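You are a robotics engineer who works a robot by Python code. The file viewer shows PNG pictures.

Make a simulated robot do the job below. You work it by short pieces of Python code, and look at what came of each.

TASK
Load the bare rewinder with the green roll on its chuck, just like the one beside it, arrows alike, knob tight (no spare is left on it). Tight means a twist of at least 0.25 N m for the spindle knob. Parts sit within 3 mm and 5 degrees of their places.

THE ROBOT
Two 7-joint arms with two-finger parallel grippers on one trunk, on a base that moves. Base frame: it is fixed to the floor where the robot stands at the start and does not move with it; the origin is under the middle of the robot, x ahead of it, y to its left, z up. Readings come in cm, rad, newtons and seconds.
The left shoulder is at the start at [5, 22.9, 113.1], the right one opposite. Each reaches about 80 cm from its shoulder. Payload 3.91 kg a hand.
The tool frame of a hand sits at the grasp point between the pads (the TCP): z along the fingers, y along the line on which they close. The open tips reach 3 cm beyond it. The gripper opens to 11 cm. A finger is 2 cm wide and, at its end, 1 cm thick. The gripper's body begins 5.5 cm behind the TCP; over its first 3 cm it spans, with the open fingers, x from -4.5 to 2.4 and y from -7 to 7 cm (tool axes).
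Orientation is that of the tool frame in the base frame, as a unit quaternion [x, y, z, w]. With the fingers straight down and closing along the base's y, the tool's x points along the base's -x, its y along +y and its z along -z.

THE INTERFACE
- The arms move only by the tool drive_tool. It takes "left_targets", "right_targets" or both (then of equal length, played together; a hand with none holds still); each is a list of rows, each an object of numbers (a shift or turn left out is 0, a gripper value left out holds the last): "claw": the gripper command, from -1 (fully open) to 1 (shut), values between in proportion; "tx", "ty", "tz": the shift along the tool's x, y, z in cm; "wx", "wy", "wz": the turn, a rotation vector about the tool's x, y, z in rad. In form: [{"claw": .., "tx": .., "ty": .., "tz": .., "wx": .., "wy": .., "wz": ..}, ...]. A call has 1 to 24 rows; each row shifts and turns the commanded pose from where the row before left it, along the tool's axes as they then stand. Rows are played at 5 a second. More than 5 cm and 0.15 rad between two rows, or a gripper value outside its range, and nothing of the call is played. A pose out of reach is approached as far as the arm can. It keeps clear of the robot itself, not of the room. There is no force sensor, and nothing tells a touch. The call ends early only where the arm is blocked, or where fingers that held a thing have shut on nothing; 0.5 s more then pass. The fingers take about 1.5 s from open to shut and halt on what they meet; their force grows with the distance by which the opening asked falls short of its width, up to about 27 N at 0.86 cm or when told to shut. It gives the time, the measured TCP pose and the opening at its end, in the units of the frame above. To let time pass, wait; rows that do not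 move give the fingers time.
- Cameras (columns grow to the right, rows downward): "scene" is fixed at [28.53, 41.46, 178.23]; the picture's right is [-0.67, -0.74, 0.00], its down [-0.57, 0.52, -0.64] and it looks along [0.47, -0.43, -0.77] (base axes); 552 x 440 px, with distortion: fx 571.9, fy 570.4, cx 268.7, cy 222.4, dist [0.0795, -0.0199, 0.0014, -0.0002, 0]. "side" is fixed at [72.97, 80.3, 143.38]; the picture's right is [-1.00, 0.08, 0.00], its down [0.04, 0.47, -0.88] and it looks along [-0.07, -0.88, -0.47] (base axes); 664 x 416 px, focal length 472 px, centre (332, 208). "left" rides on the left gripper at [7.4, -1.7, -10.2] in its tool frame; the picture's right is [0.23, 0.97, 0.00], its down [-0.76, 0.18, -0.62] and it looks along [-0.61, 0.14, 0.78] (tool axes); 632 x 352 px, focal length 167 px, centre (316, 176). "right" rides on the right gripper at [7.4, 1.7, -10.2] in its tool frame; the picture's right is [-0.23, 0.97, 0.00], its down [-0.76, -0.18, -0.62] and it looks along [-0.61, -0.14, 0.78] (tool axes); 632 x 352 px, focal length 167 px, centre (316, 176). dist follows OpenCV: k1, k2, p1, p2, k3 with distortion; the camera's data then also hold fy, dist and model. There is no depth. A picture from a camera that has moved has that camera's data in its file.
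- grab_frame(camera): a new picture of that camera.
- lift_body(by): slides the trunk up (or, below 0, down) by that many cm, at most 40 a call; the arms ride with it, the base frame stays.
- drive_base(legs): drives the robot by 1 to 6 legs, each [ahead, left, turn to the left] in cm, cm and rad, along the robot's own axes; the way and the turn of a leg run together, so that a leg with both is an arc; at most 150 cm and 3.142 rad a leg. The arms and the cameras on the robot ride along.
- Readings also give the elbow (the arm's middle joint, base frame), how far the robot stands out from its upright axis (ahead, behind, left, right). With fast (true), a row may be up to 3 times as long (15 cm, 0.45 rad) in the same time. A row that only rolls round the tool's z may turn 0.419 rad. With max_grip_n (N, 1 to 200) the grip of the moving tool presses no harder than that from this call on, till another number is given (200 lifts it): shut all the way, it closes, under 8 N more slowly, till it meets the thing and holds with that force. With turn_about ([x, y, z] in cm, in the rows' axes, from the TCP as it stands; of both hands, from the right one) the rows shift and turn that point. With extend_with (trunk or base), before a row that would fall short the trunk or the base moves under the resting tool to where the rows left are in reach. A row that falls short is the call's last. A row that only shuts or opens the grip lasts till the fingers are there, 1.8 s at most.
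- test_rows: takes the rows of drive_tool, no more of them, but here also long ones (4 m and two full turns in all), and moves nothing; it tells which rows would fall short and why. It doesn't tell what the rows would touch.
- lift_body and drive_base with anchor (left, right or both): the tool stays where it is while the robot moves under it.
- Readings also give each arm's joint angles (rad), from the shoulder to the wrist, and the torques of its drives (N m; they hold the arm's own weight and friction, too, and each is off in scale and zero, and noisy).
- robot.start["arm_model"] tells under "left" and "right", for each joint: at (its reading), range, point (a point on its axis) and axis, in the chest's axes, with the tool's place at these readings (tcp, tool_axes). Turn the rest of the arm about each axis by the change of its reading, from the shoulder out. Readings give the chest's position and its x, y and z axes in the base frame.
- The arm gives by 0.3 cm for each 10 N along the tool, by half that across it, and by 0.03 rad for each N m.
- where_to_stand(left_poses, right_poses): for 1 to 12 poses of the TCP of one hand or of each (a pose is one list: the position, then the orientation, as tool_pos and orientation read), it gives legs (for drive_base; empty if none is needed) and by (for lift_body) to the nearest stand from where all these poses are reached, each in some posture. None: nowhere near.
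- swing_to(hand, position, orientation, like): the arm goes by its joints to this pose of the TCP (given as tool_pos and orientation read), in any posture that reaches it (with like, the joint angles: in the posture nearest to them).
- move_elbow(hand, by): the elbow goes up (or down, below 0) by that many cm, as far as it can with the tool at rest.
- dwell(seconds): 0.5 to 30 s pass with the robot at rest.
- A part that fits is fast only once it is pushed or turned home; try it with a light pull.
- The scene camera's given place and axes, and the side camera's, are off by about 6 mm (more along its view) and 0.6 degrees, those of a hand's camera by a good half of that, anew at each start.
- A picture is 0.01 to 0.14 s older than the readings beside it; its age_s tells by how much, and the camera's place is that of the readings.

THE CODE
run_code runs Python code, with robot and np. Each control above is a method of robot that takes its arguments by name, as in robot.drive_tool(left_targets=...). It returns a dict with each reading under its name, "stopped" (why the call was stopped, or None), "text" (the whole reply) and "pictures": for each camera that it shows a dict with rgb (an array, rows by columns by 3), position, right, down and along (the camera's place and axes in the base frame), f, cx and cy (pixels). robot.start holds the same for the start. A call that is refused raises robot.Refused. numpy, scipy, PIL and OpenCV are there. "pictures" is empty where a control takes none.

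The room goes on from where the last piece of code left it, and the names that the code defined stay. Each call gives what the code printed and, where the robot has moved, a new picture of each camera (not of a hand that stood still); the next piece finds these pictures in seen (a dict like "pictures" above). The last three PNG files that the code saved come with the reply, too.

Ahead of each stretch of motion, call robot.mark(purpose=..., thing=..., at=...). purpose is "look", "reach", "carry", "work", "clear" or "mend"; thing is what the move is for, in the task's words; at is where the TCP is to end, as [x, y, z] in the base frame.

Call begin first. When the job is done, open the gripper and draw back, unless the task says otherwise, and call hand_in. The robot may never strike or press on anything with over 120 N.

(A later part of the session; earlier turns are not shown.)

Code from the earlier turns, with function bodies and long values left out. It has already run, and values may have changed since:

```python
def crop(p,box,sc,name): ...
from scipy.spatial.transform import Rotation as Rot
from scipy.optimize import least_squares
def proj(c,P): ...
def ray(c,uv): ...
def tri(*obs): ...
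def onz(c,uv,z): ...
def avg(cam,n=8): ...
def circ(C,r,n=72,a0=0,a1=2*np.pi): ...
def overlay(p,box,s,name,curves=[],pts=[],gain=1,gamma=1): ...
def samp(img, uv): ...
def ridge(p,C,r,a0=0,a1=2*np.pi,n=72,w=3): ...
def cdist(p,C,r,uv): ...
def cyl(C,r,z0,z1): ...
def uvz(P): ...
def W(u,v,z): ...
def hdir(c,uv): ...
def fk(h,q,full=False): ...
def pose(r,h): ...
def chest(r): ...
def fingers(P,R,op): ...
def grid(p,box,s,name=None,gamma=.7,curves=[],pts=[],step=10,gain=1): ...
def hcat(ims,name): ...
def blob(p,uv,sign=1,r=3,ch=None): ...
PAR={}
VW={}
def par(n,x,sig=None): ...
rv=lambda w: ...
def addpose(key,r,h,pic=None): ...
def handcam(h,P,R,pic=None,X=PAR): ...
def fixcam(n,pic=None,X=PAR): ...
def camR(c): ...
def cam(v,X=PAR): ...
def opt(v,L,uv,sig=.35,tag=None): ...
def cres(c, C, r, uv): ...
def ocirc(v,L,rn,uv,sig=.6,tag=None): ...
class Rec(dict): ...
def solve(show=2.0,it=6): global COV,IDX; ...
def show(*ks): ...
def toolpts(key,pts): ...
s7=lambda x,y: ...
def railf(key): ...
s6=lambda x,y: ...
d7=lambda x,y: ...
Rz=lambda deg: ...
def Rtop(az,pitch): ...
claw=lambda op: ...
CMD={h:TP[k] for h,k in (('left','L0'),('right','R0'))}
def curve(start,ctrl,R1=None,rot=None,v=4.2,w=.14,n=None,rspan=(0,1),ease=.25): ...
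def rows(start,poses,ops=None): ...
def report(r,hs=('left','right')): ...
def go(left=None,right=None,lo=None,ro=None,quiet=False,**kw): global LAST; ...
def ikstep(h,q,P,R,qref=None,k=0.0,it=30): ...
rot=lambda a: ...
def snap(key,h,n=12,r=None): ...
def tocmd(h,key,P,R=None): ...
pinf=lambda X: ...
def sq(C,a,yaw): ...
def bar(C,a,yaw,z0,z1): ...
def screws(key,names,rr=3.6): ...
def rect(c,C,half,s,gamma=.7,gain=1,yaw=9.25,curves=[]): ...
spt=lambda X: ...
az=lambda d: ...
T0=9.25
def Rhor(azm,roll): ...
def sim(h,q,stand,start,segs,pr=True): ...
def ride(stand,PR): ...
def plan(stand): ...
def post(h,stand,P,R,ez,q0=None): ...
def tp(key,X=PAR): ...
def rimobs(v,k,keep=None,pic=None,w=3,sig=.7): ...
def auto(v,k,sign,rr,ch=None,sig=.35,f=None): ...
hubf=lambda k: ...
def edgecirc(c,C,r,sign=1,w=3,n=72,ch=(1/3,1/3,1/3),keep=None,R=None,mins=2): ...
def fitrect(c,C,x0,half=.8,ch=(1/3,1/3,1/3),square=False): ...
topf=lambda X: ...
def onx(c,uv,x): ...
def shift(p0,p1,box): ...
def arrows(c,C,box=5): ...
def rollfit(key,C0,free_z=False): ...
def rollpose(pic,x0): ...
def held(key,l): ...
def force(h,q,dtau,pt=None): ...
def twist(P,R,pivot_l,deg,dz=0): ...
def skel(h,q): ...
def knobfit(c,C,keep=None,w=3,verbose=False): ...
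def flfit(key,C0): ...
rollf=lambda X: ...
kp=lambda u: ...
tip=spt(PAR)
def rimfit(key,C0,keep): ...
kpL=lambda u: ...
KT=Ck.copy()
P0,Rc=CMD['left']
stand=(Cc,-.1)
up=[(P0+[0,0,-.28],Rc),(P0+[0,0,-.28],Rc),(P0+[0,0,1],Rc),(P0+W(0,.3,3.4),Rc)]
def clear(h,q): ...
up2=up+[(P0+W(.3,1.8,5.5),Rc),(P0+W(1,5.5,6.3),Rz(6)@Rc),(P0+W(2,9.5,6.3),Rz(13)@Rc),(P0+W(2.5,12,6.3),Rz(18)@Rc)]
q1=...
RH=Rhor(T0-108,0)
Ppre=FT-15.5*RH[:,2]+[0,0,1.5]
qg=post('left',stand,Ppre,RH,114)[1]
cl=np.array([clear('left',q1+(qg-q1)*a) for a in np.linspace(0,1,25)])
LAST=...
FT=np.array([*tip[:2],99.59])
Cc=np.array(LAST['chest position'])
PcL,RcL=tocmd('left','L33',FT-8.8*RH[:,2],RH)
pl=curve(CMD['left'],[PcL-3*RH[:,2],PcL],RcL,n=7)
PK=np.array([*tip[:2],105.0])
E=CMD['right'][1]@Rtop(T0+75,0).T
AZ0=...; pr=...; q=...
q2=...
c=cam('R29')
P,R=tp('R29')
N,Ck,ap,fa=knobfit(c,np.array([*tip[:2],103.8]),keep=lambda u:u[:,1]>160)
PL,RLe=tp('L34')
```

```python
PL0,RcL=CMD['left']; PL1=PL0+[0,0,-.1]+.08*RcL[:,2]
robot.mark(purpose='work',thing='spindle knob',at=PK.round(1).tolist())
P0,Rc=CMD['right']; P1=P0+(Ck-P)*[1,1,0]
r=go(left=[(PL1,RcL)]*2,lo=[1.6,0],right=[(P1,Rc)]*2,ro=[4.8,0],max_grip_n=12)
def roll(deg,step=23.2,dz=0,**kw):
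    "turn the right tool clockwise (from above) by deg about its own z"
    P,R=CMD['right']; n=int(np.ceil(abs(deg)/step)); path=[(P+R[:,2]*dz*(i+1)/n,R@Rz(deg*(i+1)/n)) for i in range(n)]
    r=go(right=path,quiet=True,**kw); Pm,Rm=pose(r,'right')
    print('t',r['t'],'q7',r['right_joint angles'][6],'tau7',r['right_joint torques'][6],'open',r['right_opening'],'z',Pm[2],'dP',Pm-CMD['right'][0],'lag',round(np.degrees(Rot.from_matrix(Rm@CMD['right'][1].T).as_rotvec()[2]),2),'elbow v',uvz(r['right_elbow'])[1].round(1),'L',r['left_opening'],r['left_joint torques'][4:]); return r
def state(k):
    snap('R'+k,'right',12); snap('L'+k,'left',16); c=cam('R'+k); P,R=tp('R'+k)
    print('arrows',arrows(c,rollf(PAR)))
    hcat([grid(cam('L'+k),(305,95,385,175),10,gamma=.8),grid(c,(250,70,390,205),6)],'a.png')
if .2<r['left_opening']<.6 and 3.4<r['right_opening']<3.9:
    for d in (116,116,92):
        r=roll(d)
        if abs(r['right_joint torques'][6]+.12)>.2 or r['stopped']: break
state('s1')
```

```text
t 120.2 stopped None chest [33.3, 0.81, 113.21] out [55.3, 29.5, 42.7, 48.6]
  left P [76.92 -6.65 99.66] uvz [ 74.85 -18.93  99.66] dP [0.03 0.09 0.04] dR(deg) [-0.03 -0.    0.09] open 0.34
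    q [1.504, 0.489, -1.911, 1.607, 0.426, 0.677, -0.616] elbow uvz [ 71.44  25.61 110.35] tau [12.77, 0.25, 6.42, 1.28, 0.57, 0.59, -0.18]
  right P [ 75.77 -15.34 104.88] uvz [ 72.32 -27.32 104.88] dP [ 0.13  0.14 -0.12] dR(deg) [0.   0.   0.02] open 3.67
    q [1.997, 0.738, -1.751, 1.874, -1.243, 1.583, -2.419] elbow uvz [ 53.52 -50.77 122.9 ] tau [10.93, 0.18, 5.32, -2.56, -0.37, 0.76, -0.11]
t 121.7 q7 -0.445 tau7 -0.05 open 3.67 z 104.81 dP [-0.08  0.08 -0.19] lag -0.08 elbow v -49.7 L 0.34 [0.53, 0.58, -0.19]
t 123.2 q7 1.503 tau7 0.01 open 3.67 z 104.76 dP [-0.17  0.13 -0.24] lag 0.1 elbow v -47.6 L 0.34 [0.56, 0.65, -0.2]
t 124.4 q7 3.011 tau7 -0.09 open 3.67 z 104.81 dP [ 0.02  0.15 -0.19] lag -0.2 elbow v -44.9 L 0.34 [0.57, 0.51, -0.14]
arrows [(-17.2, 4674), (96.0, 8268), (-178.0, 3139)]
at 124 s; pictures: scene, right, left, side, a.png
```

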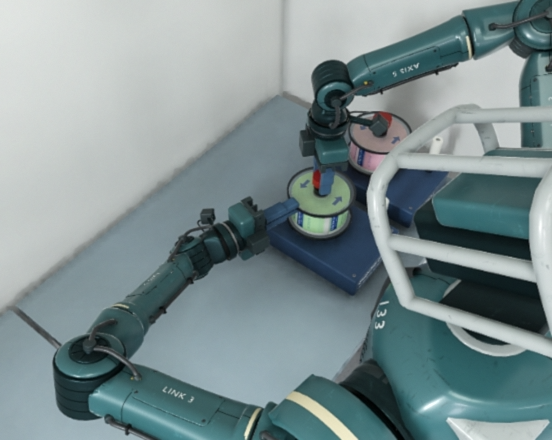

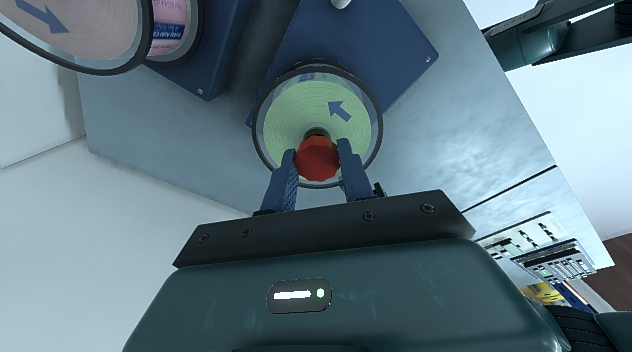

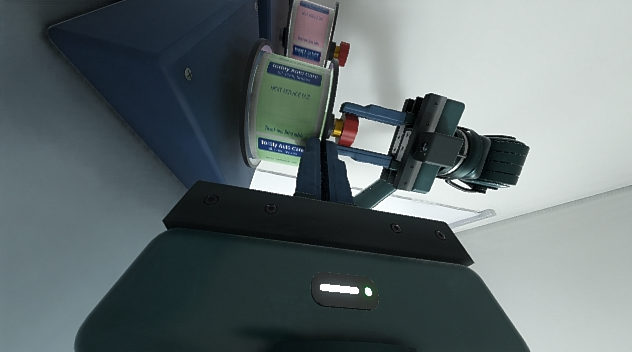

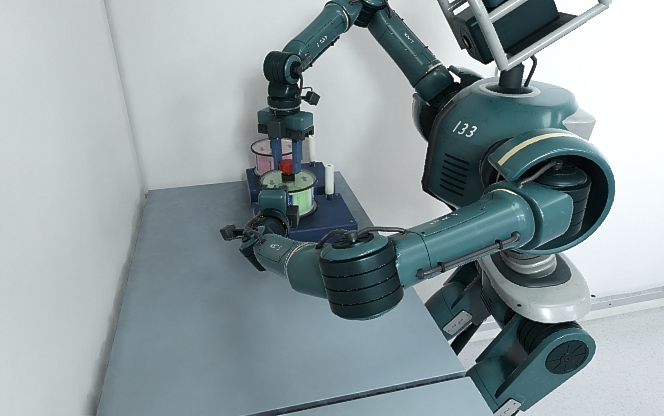

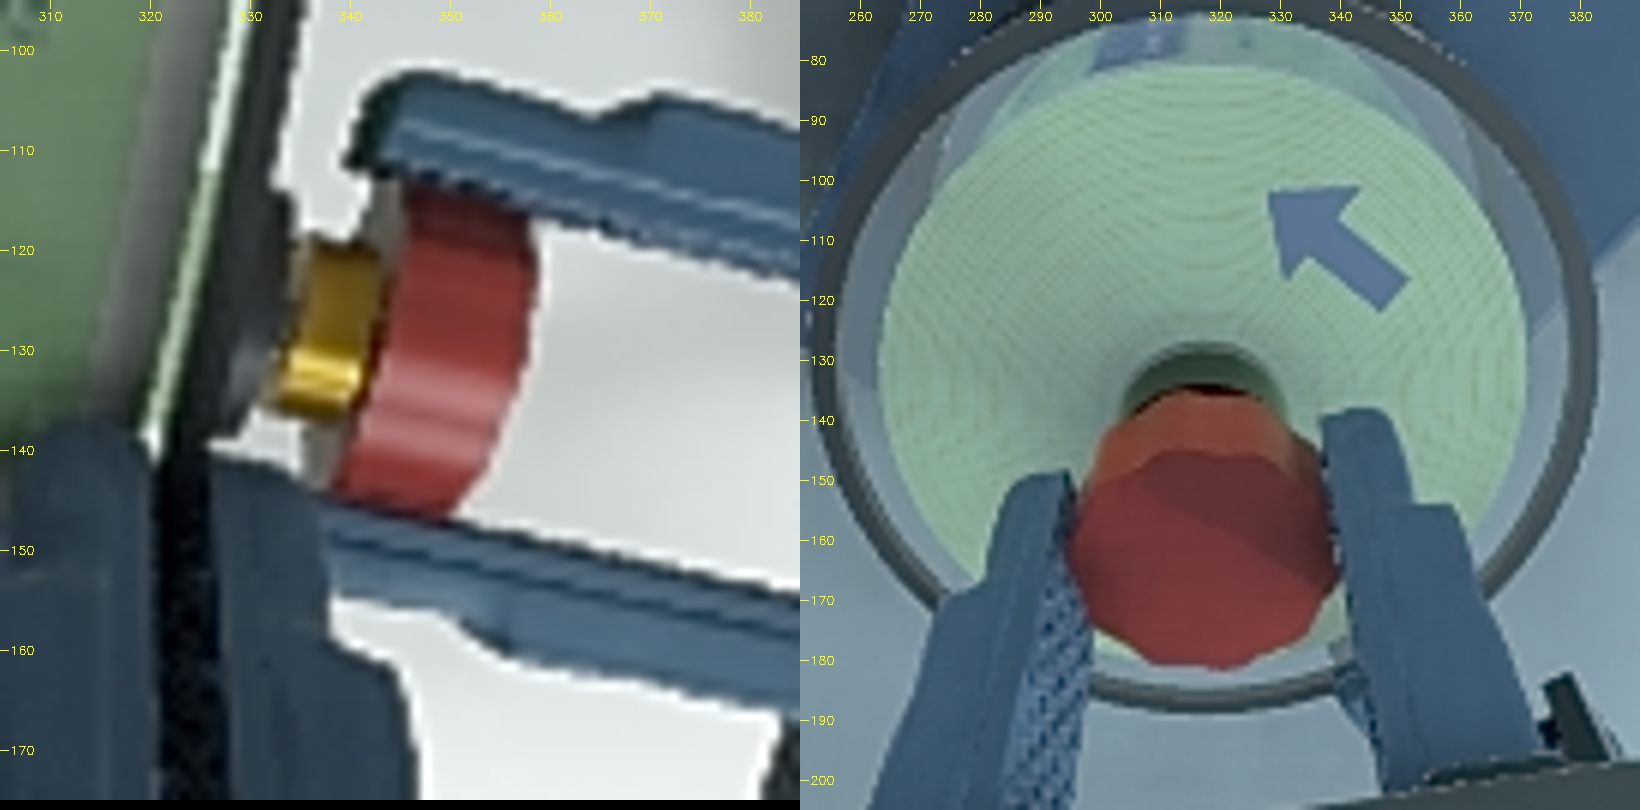

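```python
def rewind(deg,dz=-.1):
    P,R=CMD['right']; n=int(np.ceil(deg/23.5)); path=[(P,R)]+[(P,R@Rz(-deg*(i+1)/n)) for i in range(n)]; P2=P+[0,0,dz]
    path+=[(P2,path[-1][1])]*2
    r=go(right=path,ro=[5.0]*(n+1)+[4.4,0],max_grip_n=12); return r
r=rewind(324)
if not r['stopped'] and 3.4<r['right_opening']<3.9:
    for d in (116,92,69,47):
        r=roll(d)
        if abs(r['right_joint torques'][6]+.06)>.15 or r['stopped'] or r['right_opening']>3.74: break
state('s2')
```

```text
t 129.7 stopped None chest [33.28, 0.79, 113.17] out [55.3, 29.5, 42.6, 48.7]
  right P [ 75.52 -15.4  104.67] uvz [ 72.06 -27.34 104.67] dP [-0.12  0.08 -0.23] dR(deg) [ 0.11  0.02 -0.2 ] open 3.68
    q [1.944, 0.747, -1.689, 1.88, -1.269, 1.616, -2.403] elbow uvz [ 53.6  -50.96 121.58] tau [12.32, -0.34, 6.25, -2.6, -0.54, 0.37, -0.03]
t 131.0 q7 -0.424 tau7 -0.07 open 3.68 z 104.71 dP [ 0.06  0.1  -0.19] lag 0.33 elbow v -50.4 L 0.34 [0.53, 0.66, -0.2]
t 132.2 q7 1.134 tau7 -0.04 open 3.68 z 104.68 dP [ 0.1   0.05 -0.22] lag 0.03 elbow v -49.1 L 0.34 [0.56, 0.49, -0.18]
t 133.7 q7 2.281 tau7 -0.19 open 3.68 z 104.58 dP [-0.12  0.02 -0.32] lag 0.02 elbow v -47.2 L 0.34 [0.53, 0.34, -0.14]
t 134.7 q7 3.009 tau7 -0.06 open 3.66 z 104.61 dP [-0.14  0.02 -0.29] lag -0.04 elbow v -45.2 L 0.34 [0.54, 0.42, -0.18]
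arrows [(-18.1, 5618), (98.6, 8908), (-177.6, 3144)]
at 135 s; pictures: scene, side, a.png
```

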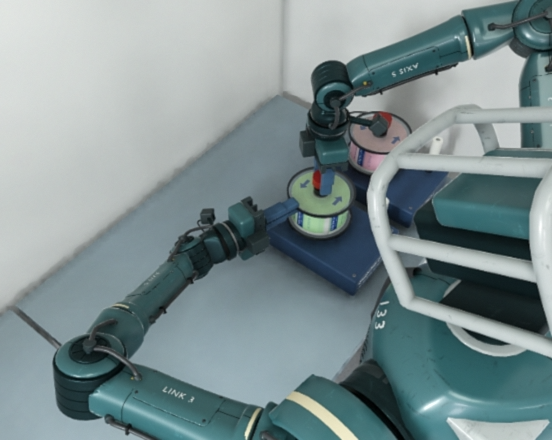

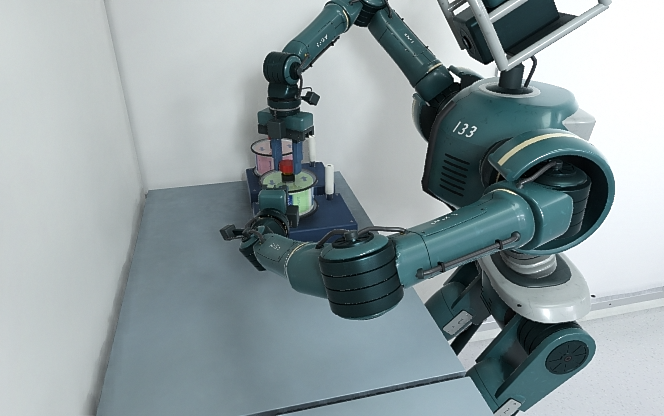

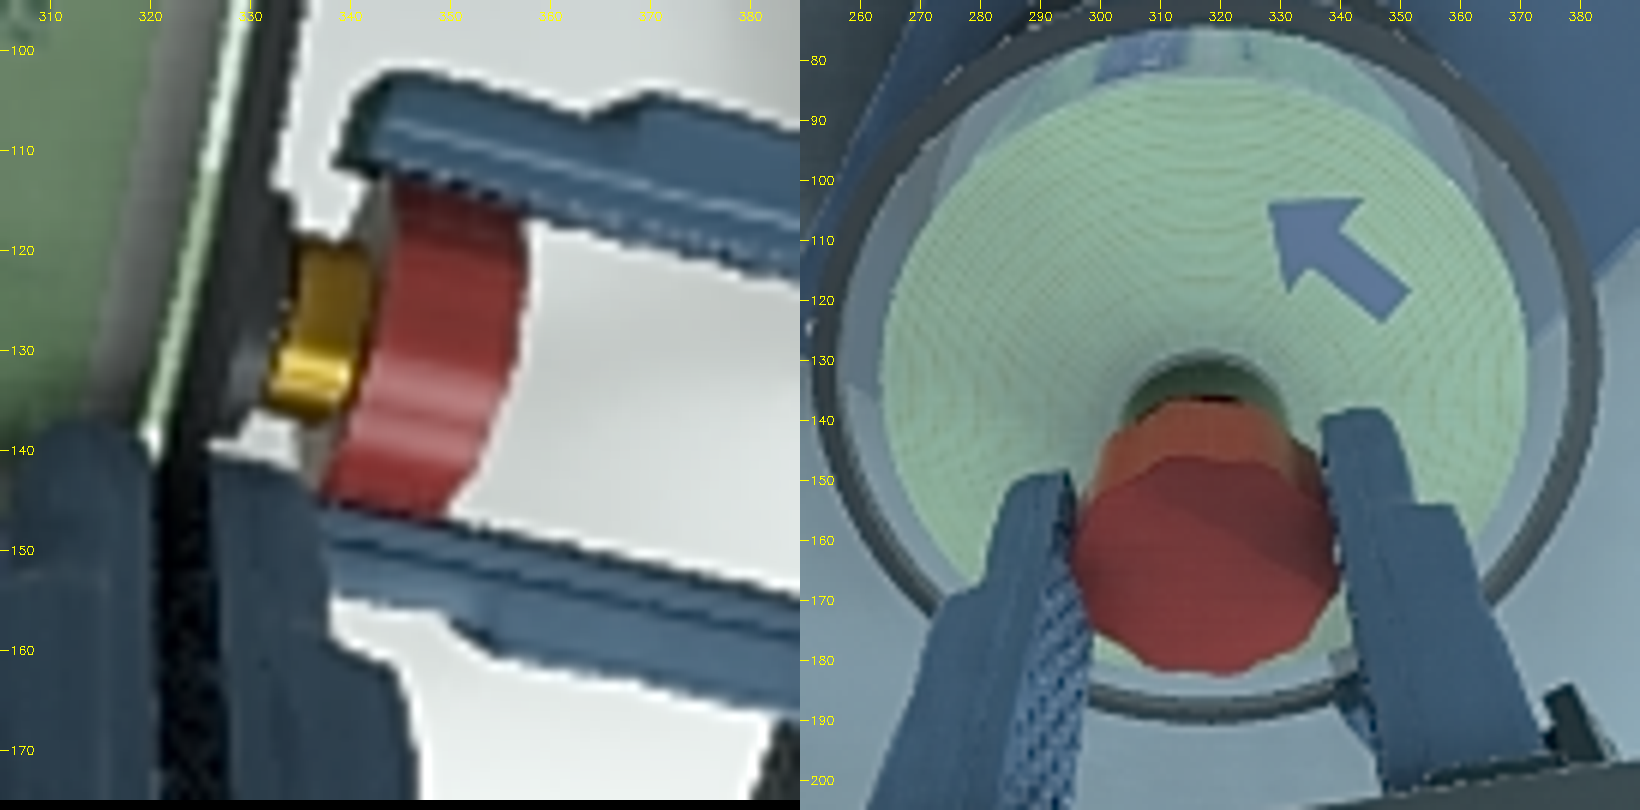

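```python
r=rewind(324,dz=-.15); turned=0
if not r['stopped'] and 3.4<r['right_opening']<3.9:
    for d in (69,69,46.5,46.5,46.5,46.5):
        r=roll(d); turned+=d
        if r['right_joint torques'][6]>.1 or r['stopped'] or r['right_opening']>3.73: break
print(turned); state('s3')
```

```text
t 139.3 stopped None chest [33.34, 0.89, 113.01] out [55.3, 29.5, 42.6, 48.7]
  right P [ 75.55 -15.38 104.75] uvz [ 72.1  -27.32 104.75] dP [-0.09  0.1   0.  ] dR(deg) [ 0.18 -0.32 -0.09] open 3.62
    q [1.937, 0.749, -1.676, 1.88, -1.274, 1.623, -2.403] elbow uvz [ 53.22 -50.92 121.45] tau [10.96, -0.04, 5.74, -2.73, -0.49, 0.22, -0.2]
t 140.4 q7 -1.215 tau7 -0.03 open 3.62 z 104.72 dP [-0.08  0.15 -0.03] lag -0.12 elbow v -50.5 L 0.34 [0.49, 0.55, -0.2]
t 141.4 q7 -0.044 tau7 -0.05 open 3.62 z 104.7 dP [-0.04  0.14 -0.05] lag -0.18 elbow v -50.2 L 0.34 [0.54, 0.54, -0.16]
t 142.3 q7 0.74 tau7 -0.05 open 3.62 z 104.73 dP [-0.08  0.01 -0.02] lag 0.21 elbow v -49.3 L 0.34 [0.5, 0.52, -0.14]
t 143.6 q7 1.522 tau7 -0.05 open 3.62 z 104.71 dP [-0.08 -0.01 -0.04] lag -0.06 elbow v -48.3 L 0.34 [0.53, 0.52, -0.14]
t 144.5 q7 2.281 tau7 -0.05 open 3.62 z 104.69 dP [-0.09 -0.02 -0.06] lag 0.1 elbow v -47.3 L 0.34 [0.56, 0.52, -0.16]
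t 145.6 q7 3.018 tau7 -0.06 open 3.62 z 104.68 dP [-0.12 -0.02 -0.07] lag -0.04 elbow v -45.5 L 0.34 [0.48, 0.42, -0.15]
324.0
arrows [(-16.8, 5520), (97.7, 8761), (-178.1, 3127)]
at 146 s; pictures: scene, side, a.png
```

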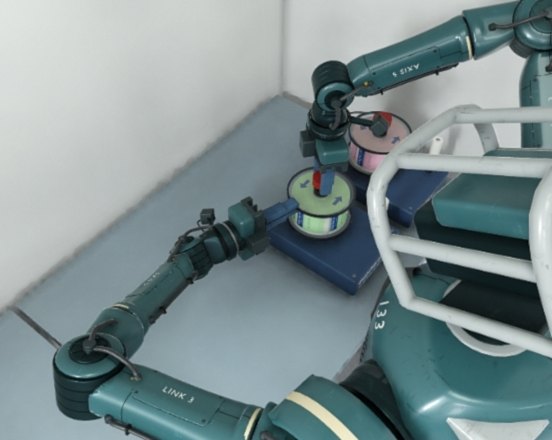

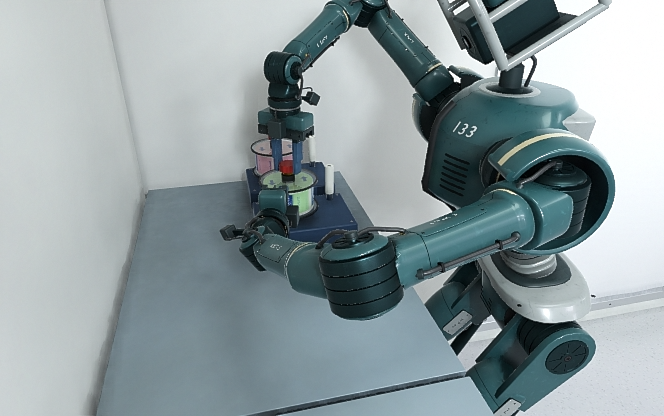

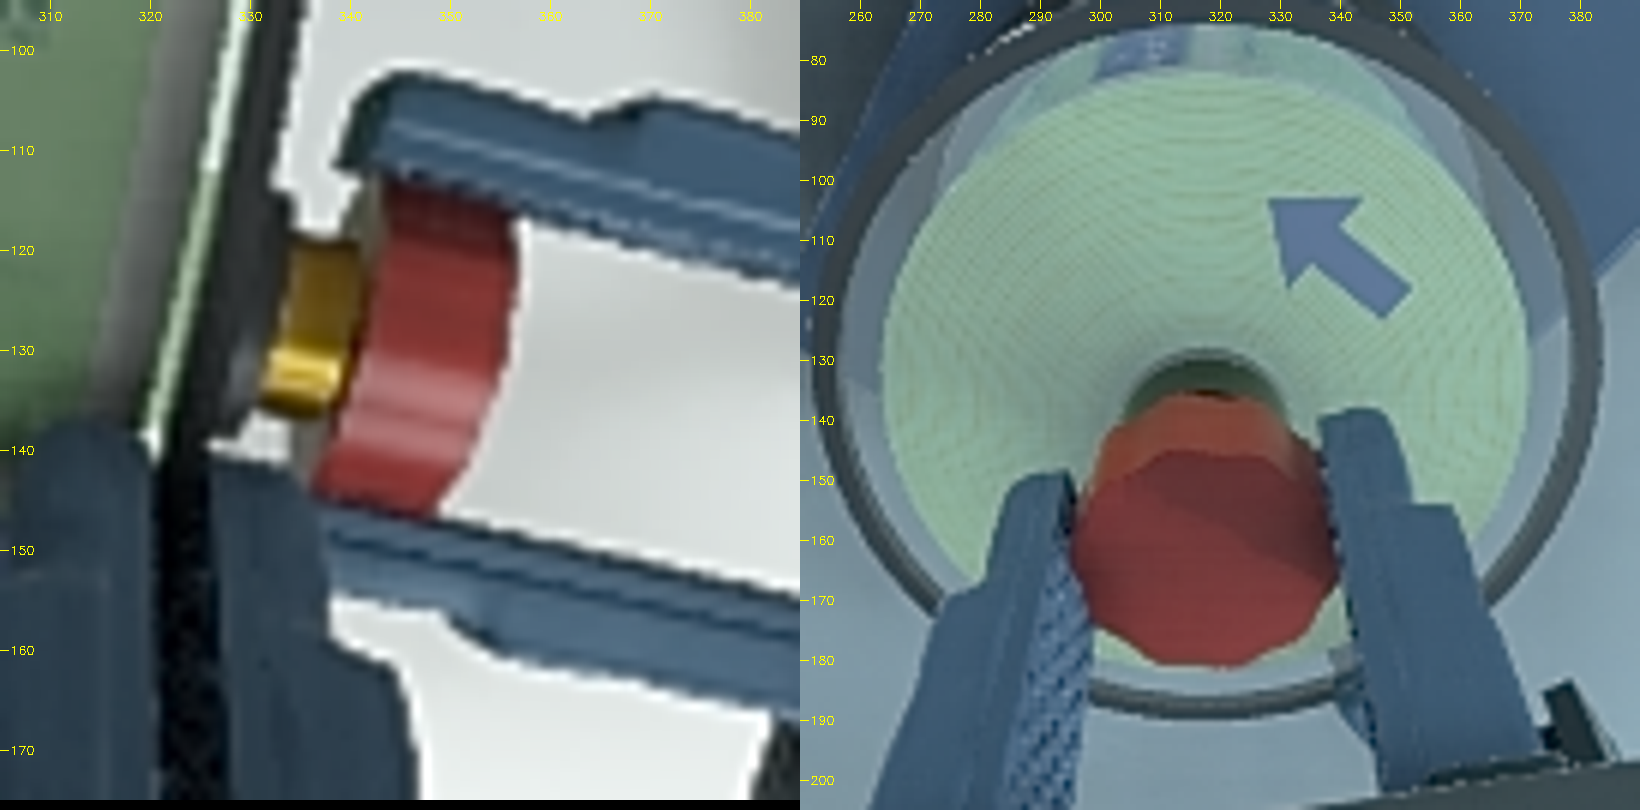

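```python
r=rewind(288,dz=-.1); turned=0
if not r['stopped'] and 3.4<r['right_opening']<3.9:
    for d in [23.5]*12:
        r=roll(d,step=23.6); turned+=d
        if r['right_joint torques'][6]>.09 or r['stopped'] or r['right_opening']>3.73: break
print(turned); state('s4')
```

```text
t 150.2 stopped None chest [33.36, 0.79, 113.1] out [55.3, 29.5, 42.6, 48.7]
  right P [ 75.53 -15.48 104.7 ] uvz [ 72.06 -27.42 104.7 ] dP [-0.11  0.    0.05] dR(deg) [ 0.11 -0.01  0.1 ] open 3.6
    q [1.944, 0.747, -1.689, 1.88, -1.269, 1.614, -1.777] elbow uvz [ 53.32 -51.03 121.69] tau [11.0, -0.58, 5.45, -1.09, 0.16, 0.6, -0.14]
t 151.0 q7 -1.374 tau7 -0.05 open 3.6 z 104.69 dP [-0.11  0.01  0.04] lag -0.15 elbow v -51.0 L 0.34 [0.5, 0.47, -0.14]
t 152.1 q7 -0.972 tau7 -0.19 open 3.6 z 104.68 dP [-0.11  0.01  0.03] lag -0.28 elbow v -50.7 L 0.34 [0.56, 0.54, -0.15]
t 152.8 q7 -0.569 tau7 -0.12 open 3.6 z 104.62 dP [-0.06  0.07 -0.03] lag -0.17 elbow v -50.3 L 0.34 [0.51, 0.62, -0.17]
t 153.3 q7 -0.173 tau7 -0.1 open 3.6 z 104.61 dP [-0.06  0.07 -0.04] lag 0.15 elbow v -50.2 L 0.34 [0.45, 0.64, -0.13]
t 154.1 q7 0.237 tau7 -0.04 open 3.59 z 104.6 dP [-0.05  0.07 -0.05] lag -0.33 elbow v -50.2 L 0.34 [0.52, 0.59, -0.17]
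t 154.6 q7 0.635 tau7 -0.06 open 3.59 z 104.59 dP [-0.05  0.07 -0.06] lag -0.28 elbow v -50.0 L 0.34 [0.48, 0.62, -0.14]
t 155.3 q7 1.028 tau7 -0.07 open 3.59 z 104.57 dP [-0.05  0.06 -0.08] lag -0.25 elbow v -49.6 L 0.34 [0.47, 0.6, -0.11]
t 155.8 q7 1.422 tau7 -0.08 open 3.59 z 104.52 dP [-0.04 -0.02 -0.13] lag -0.14 elbow v -49.1 L 0.34 [0.48, 0.7, -0.15]
t 156.7 q7 1.817 tau7 -0.08 open 3.59 z 104.52 dP [-0.04 -0.02 -0.13] lag -0.39 elbow v -48.8 L 0.34 [0.5, 0.48, -0.13]
t 157.4 q7 2.208 tau7 -0.04 open 3.59 z 104.51 dP [-0.04 -0.03 -0.14] lag -0.25 elbow v -48.3 L 0.34 [0.5, 0.55, -0.17]
t 158.0 q7 2.585 tau7 -0.06 open 3.59 z 104.5 dP [-0.04 -0.02 -0.15] lag -0.28 elbow v -47.4 L 0.34 [0.53, 0.59, -0.17]
t 158.5 q7 2.964 tau7 -0.08 open 3.59 z 104.49 dP [-0.05 -0.03 -0.16] lag 0.07 elbow v -46.6 L 0.34 [0.52, 0.68, -0.16]
282.0
arrows [(-12.2, 5448), (102.2, 9199), (-176.0, 3108)]
at 159 s; pictures: scene, right, side, a.png
```

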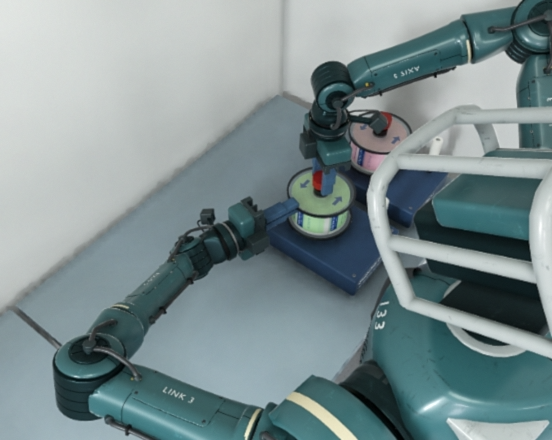

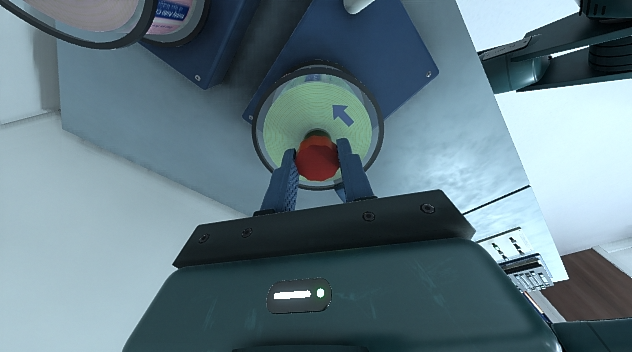

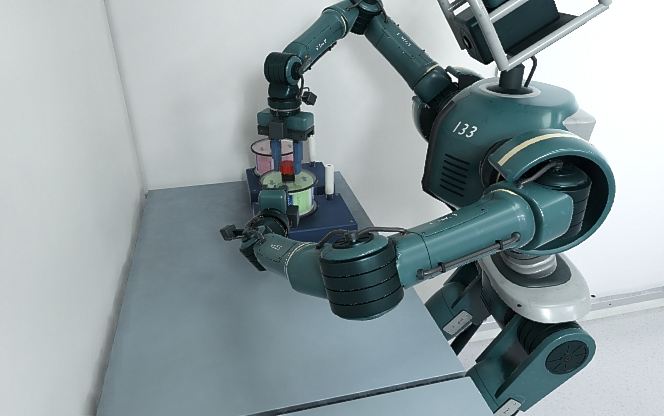

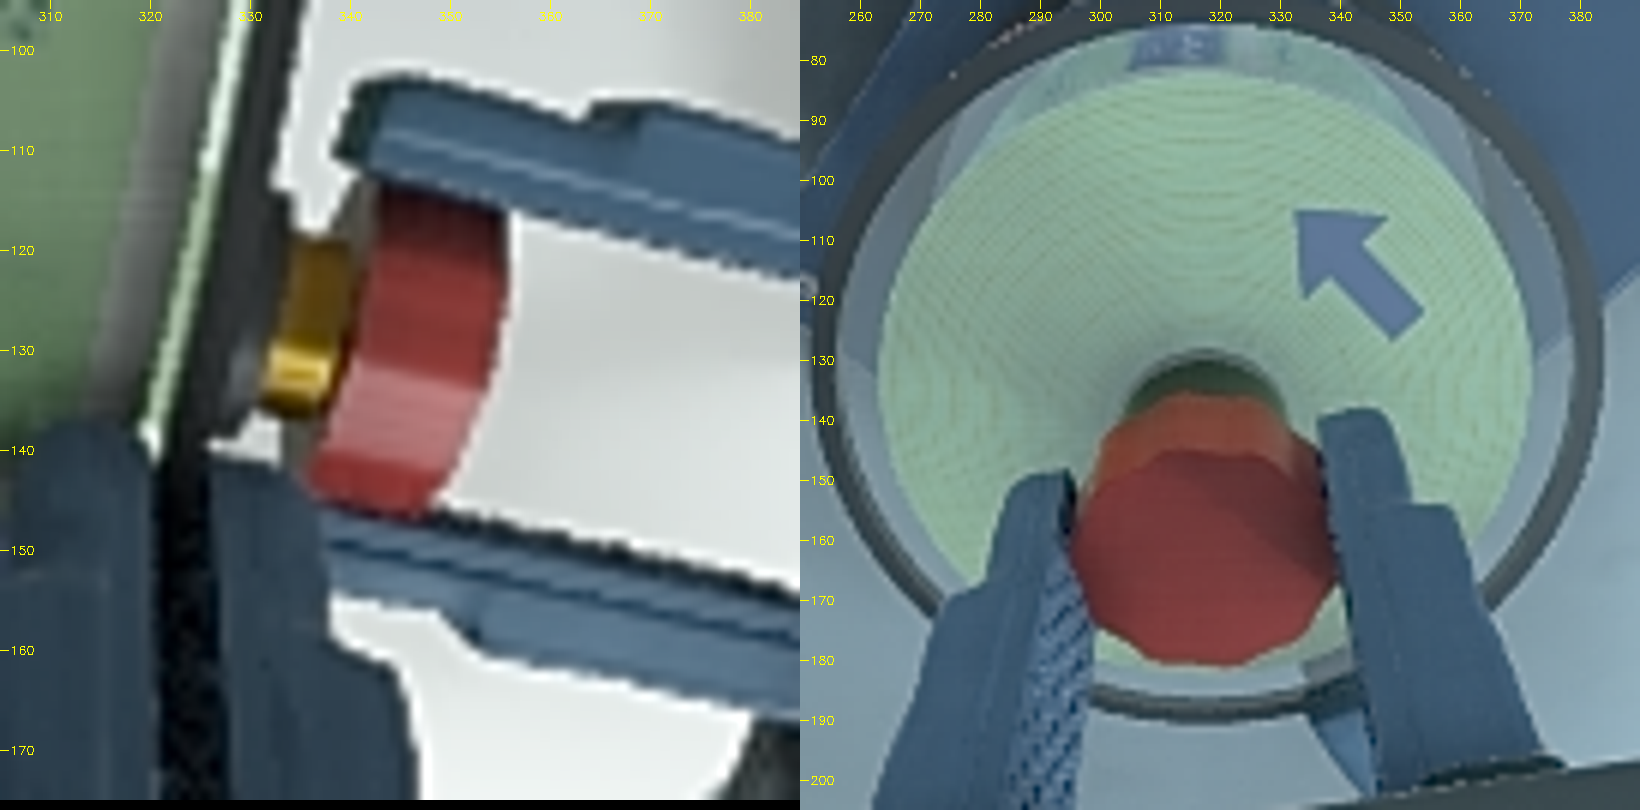

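```python
def ktop(key,xy,z0,keep):
    c=cam(key); C=np.array([*xy,z0]); uv=edgecirc(c,C,1.86,-1,w=2.5,ch=(1,-.5,-.5),mins=6,keep=keep)
    u0=proj(c,C)[0]; ax=proj(c,C+[0,0,1])[0]-u0; ax/=np.linalg.norm(ax); uv=uv[((uv-u0)@ax>.5*((uv-u0)@ax).max())]
    f=least_squares(lambda z:[np.min(np.linalg.norm(proj(c,circ([*xy,z[0]],1.86,720))-u,axis=1)) for u in uv],[z0]); return f.x[0]
for k,z in (('L34',103.8),('Ls1',103.7),('Ls2',103.6),('Ls3',103.5),('Ls4',103.4)):
    print(k,round(ktop(k,tip[:2],z,None),3),round(ktop(k,PAR['top'][:2],103.35,None),3))
cs=[circ([*PAR['top'][:2],z],r_) for z,r_ in ((103.3,1.86),(101.0,1.47),(99.78,6.48))]+[circ([*tip[:2],z],r_) for z,r_ in ((103.3,1.86),(101.0,1.47),(99.78,6.48))]
hcat([grid(cam('Ls4'),(310,30,370,155),8,gamma=.8,curves=cs),grid(cam('L33'),(295,30,355,135),9.5,gamma=.8,curves=cs)],'a.png')
```

```text
L34 103.811 103.431
Ls1 103.715 103.49
Ls2 103.6 103.46
Ls3 103.502 103.487
Ls4 103.395 103.459
at 159 s; pictures: a.png
```

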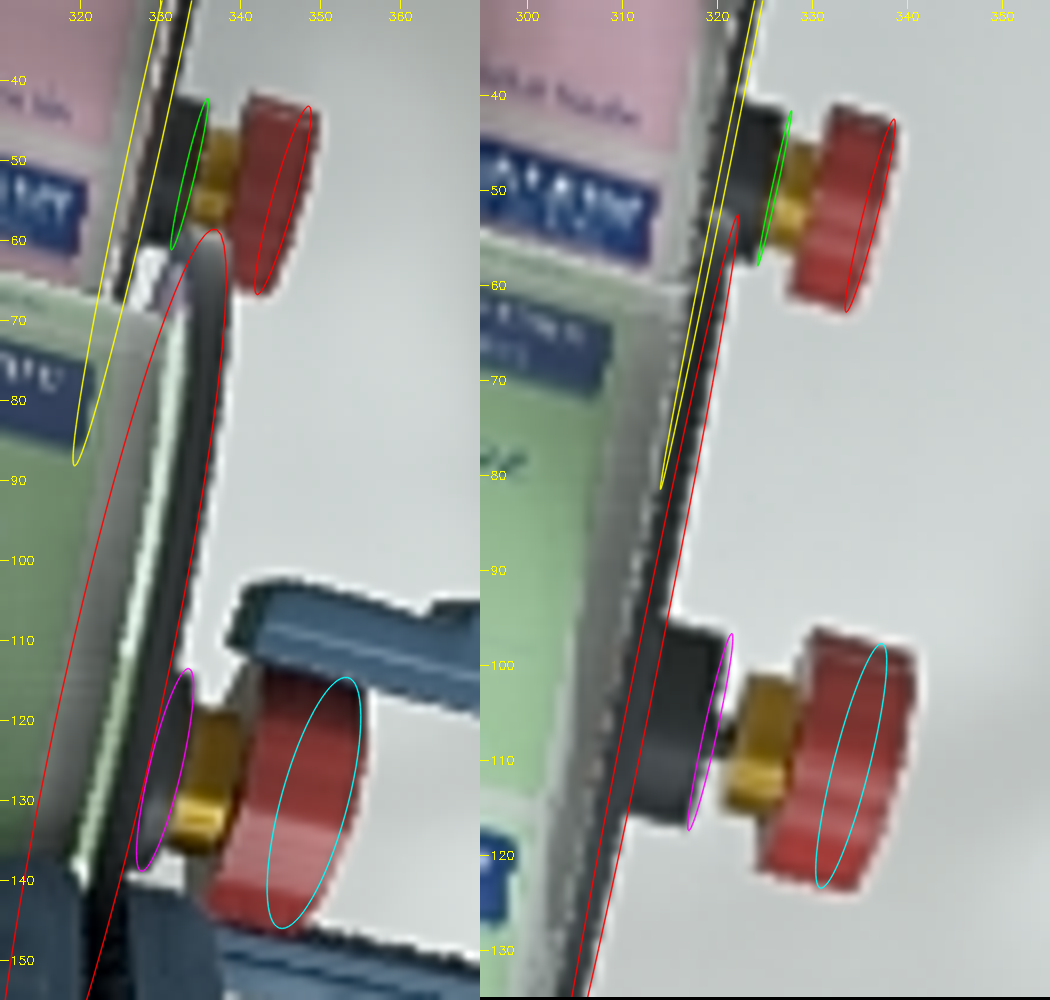

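```python
r=rewind(288,dz=-.1); turned=0
if not r['stopped'] and 3.4<r['right_opening']<3.9:
    for d in [23.5]*12:
        r=roll(d,step=23.6); turned+=d
        if r['right_joint torques'][6]>.07 or r['stopped'] or r['right_opening']>3.73: break
print(turned); state('s5'); print(ktop('Ls5',tip[:2],103.35,None))
```

```text
t 163.3 stopped None chest [33.26, 0.79, 113.13] out [55.3, 29.5, 42.6, 48.8]
  right P [ 75.57 -15.35 104.43] uvz [ 72.12 -27.3  104.43] dP [-0.07  0.13 -0.12] dR(deg) [ 0.34 -0.14 -0.37] open 3.67
    q [1.937, 0.749, -1.689, 1.883, -1.276, 1.609, -1.876] elbow uvz [ 53.26 -50.89 121.64] tau [11.02, 0.71, 5.74, -1.62, -0.32, 0.78, -0.16]
t 164.1 q7 -1.48 tau7 -0.06 open 3.63 z 104.43 dP [-0.06  0.14 -0.12] lag 0.08 elbow v -50.9 L 0.34 [0.52, 0.59, -0.14]
t 164.7 q7 -1.079 tau7 -0.04 open 3.63 z 104.42 dP [-0.06  0.14 -0.13] lag 0.14 elbow v -50.6 L 0.34 [0.52, 0.65, -0.11]
t 165.2 q7 -0.675 tau7 0.04 open 3.63 z 104.41 dP [-0.05  0.13 -0.14] lag 0.33 elbow v -50.6 L 0.34 [0.58, 0.64, -0.12]
t 165.9 q7 -0.274 tau7 -0.04 open 3.61 z 104.4 dP [-0.07 -0.13 -0.15] lag -0.28 elbow v -50.6 L 0.34 [0.58, 0.64, -0.15]
t 166.6 q7 0.124 tau7 0.16 open 3.58 z 104.37 dP [-0.1  -0.1  -0.18] lag 0.18 elbow v -50.4 L 0.34 [0.53, 0.87, -0.15]
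117.5
arrows [(1.9, 3147), (-86.9, 8750), (161.0, 4707)]
103.3809113135826
at 167 s; pictures: scene, right, side, a.png
```

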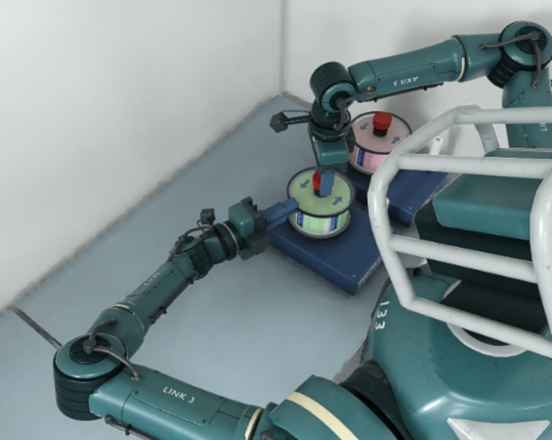

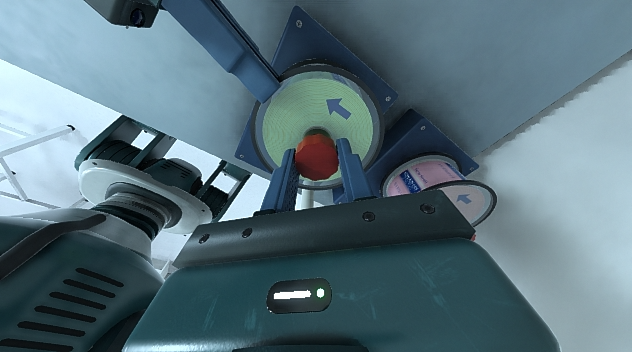

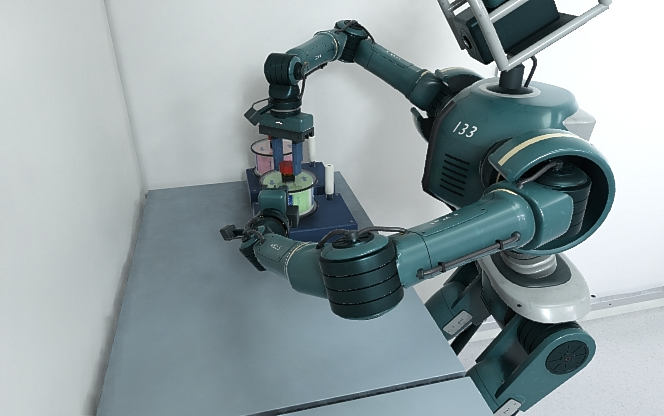

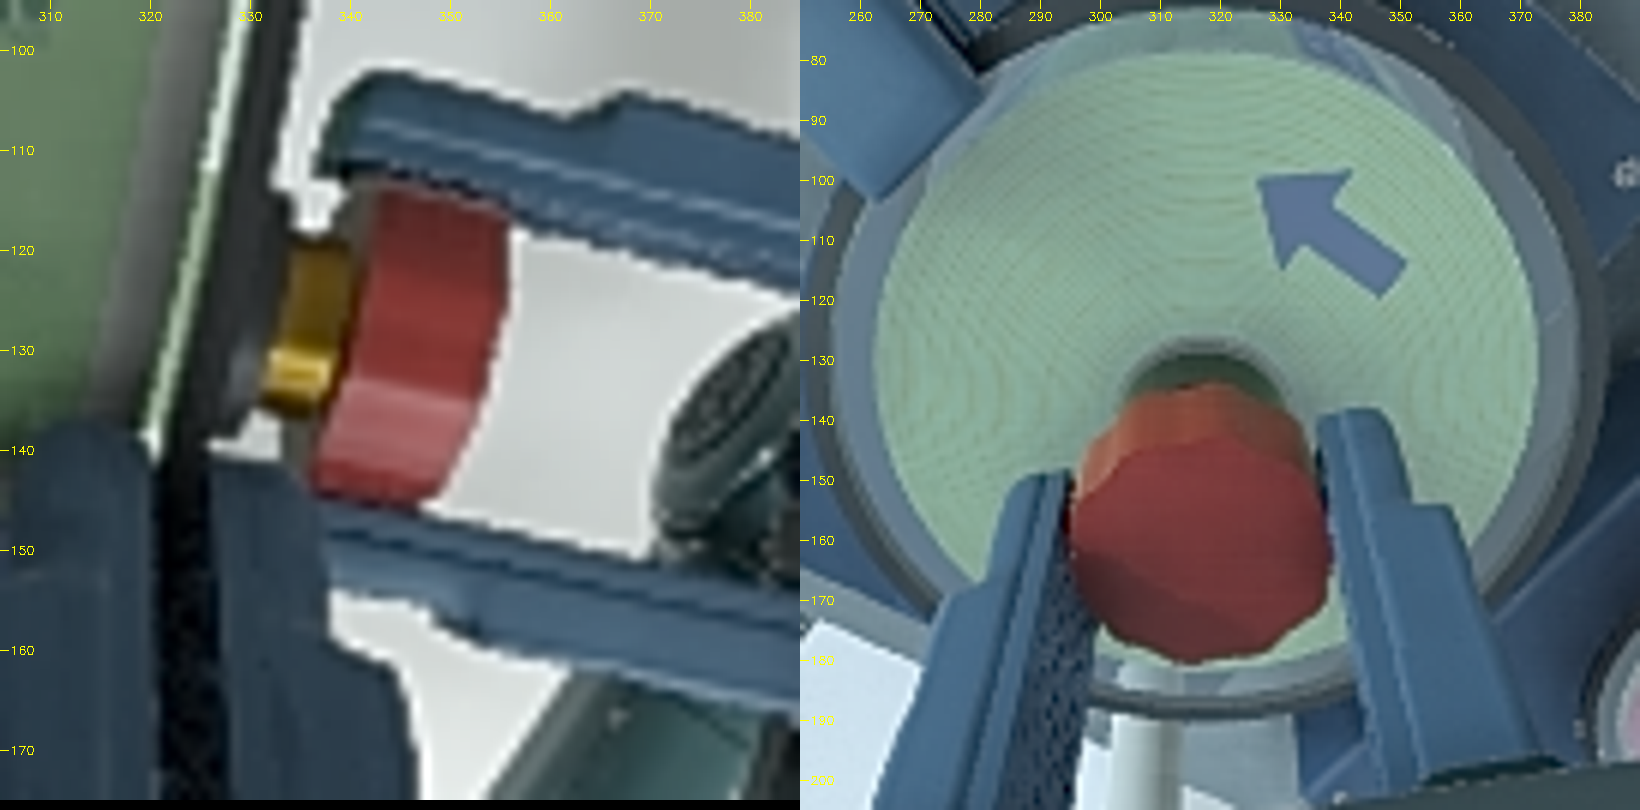

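```python
def lobes(pic,r):
    P,R=pose(r,'right'); c=handcam('right',P,R,pic); N,Ck,ap,fa=knobfit(c,np.array([P[0],P[1],103.38]),keep=lambda u:u[:,1]>162); return N,round(fa,1)
print('lobes',lobes(VW['Rs5'][1],LAST))
for i in range(5):
    r=roll(6,max_grip_n=24); print('  lobes',lobes(avg('right',8),r))
    if r['right_joint torques'][6]>.36 or r['stopped']: break
state('s6')
```

```text
lobes (10, np.float64(7.7))
t 167.2 q7 0.229 tau7 0.17 open 3.56 z 104.37 dP [-0.11 -0.09 -0.18] lag 0.08 elbow v -50.3 L 0.34 [0.58, 0.91, -0.17]
  lobes (10, np.float64(2.0))
t 167.7 q7 0.326 tau7 0.23 open 3.53 z 104.36 dP [-0.12 -0.08 -0.19] lag 0.33 elbow v -49.8 L 0.34 [0.65, 0.71, -0.18]
  lobes (10, np.float64(-3.8))
t 168.2 q7 0.426 tau7 0.23 open 3.53 z 104.36 dP [-0.13 -0.06 -0.19] lag 0.49 elbow v -50.0 L 0.34 [0.61, 0.98, -0.12]
  lobes (10, np.float64(-10.0))
t 168.7 q7 0.532 tau7 0.25 open 3.53 z 104.36 dP [-0.14 -0.05 -0.19] lag 0.11 elbow v -50.3 L 0.34 [0.6, 0.99, -0.13]
  lobes (10, np.float64(-16.3))
t 169.2 q7 0.637 tau7 0.26 open 3.53 z 104.47 dP [-0.23  0.08 -0.08] lag 0.22 elbow v -50.2 L 0.34 [0.61, 0.99, -0.15]
  lobes (10, np.float64(14.0))
arrows [(3.3, 3199), (-118.4, 8734), (130.5, 4387)]
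at 169 s; pictures: scene, right, side, a.png
```

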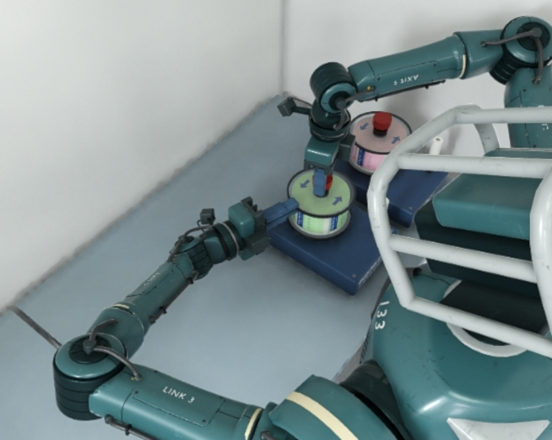

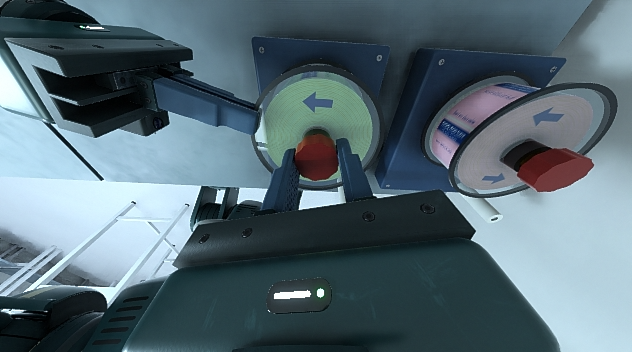

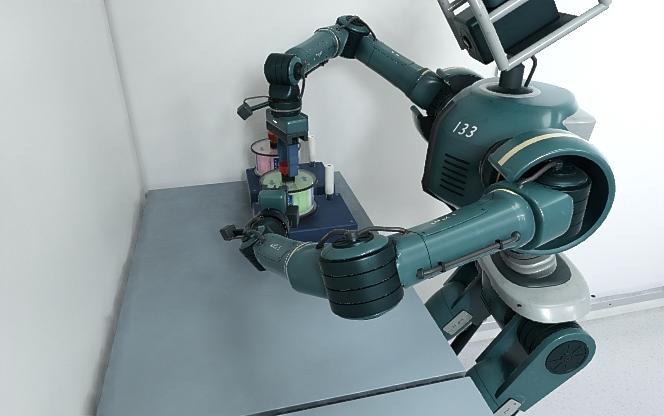

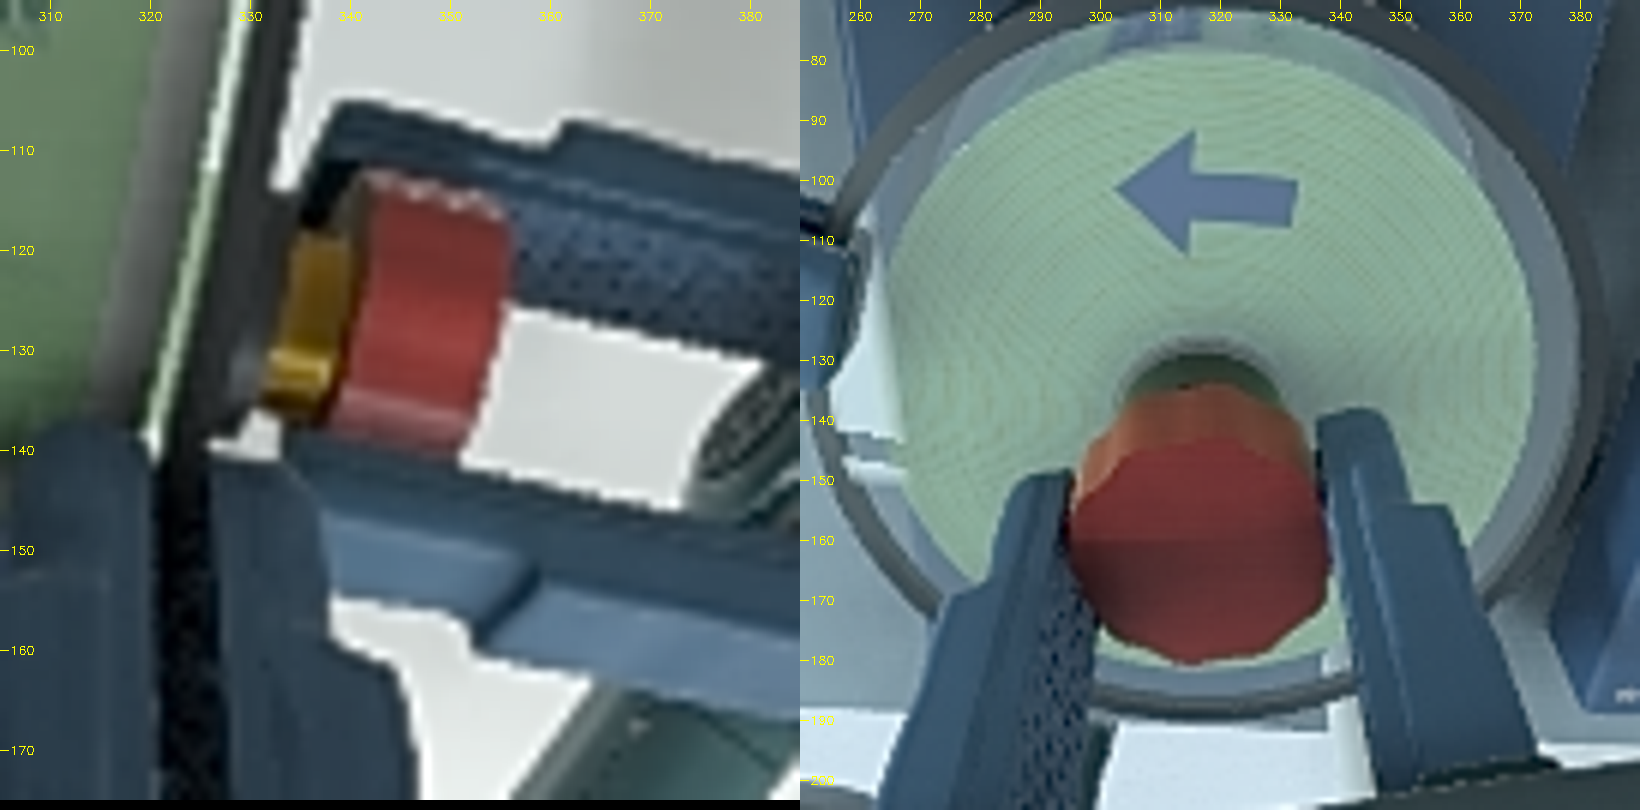

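```python
for i in range(2):
    r=roll(13); print('  lobes',lobes(avg('right',8),r))
    if r['right_joint torques'][6]>.36 or r['stopped']: break
state('s7'); print(ktop('Ls7',tip[:2],103.35,None)); report(r)
```

```text
t 169.7 q7 0.85 tau7 0.33 open 3.53 z 104.46 dP [-0.24  0.12 -0.09] lag 0.44 elbow v -49.6 L 0.34 [0.67, 1.0, -0.19]
  lobes (10, np.float64(1.2))
t 170.2 q7 1.07 tau7 0.35 open 3.59 z 104.56 dP [-0.1   0.08  0.01] lag 0.58 elbow v -49.8 L 0.34 [0.6, 0.97, -0.15]
  lobes (10, np.float64(-7.5))
arrows [(2.8, 3204), (105.6, 4690), (-141.6, 8696)]
103.41392930687799
t 170.2 stopped None chest [33.48, 0.87, 113.21] out [55.3, 29.5, 42.6, 48.3]
  left P [76.95 -6.64 99.63] uvz [ 74.88 -18.92  99.63] dP [0.06 0.1  0.01] dR(deg) [ 0.05 -0.01  0.1 ] open 0.34
    q [1.524, 0.482, -1.941, 1.606, 0.466, 0.689, -0.644] elbow uvz [ 71.51  25.27 111.17] tau [13.0, -0.71, 6.91, 1.92, 0.6, 0.97, -0.15]
  right P [ 75.54 -15.4  104.56] uvz [ 72.08 -27.34 104.56] dP [-0.1   0.08  0.01] dR(deg) [ 0.11 -0.    0.58] open 3.59
    q [2.176, 0.698, -1.99, 1.885, -1.138, 1.433, 1.07] elbow uvz [ 52.03 -49.76 126.9 ] tau [11.82, -1.3, 5.22, -3.94, -0.63, -0.18, 0.35]
at 170 s; pictures: scene, right, side, a.png
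```

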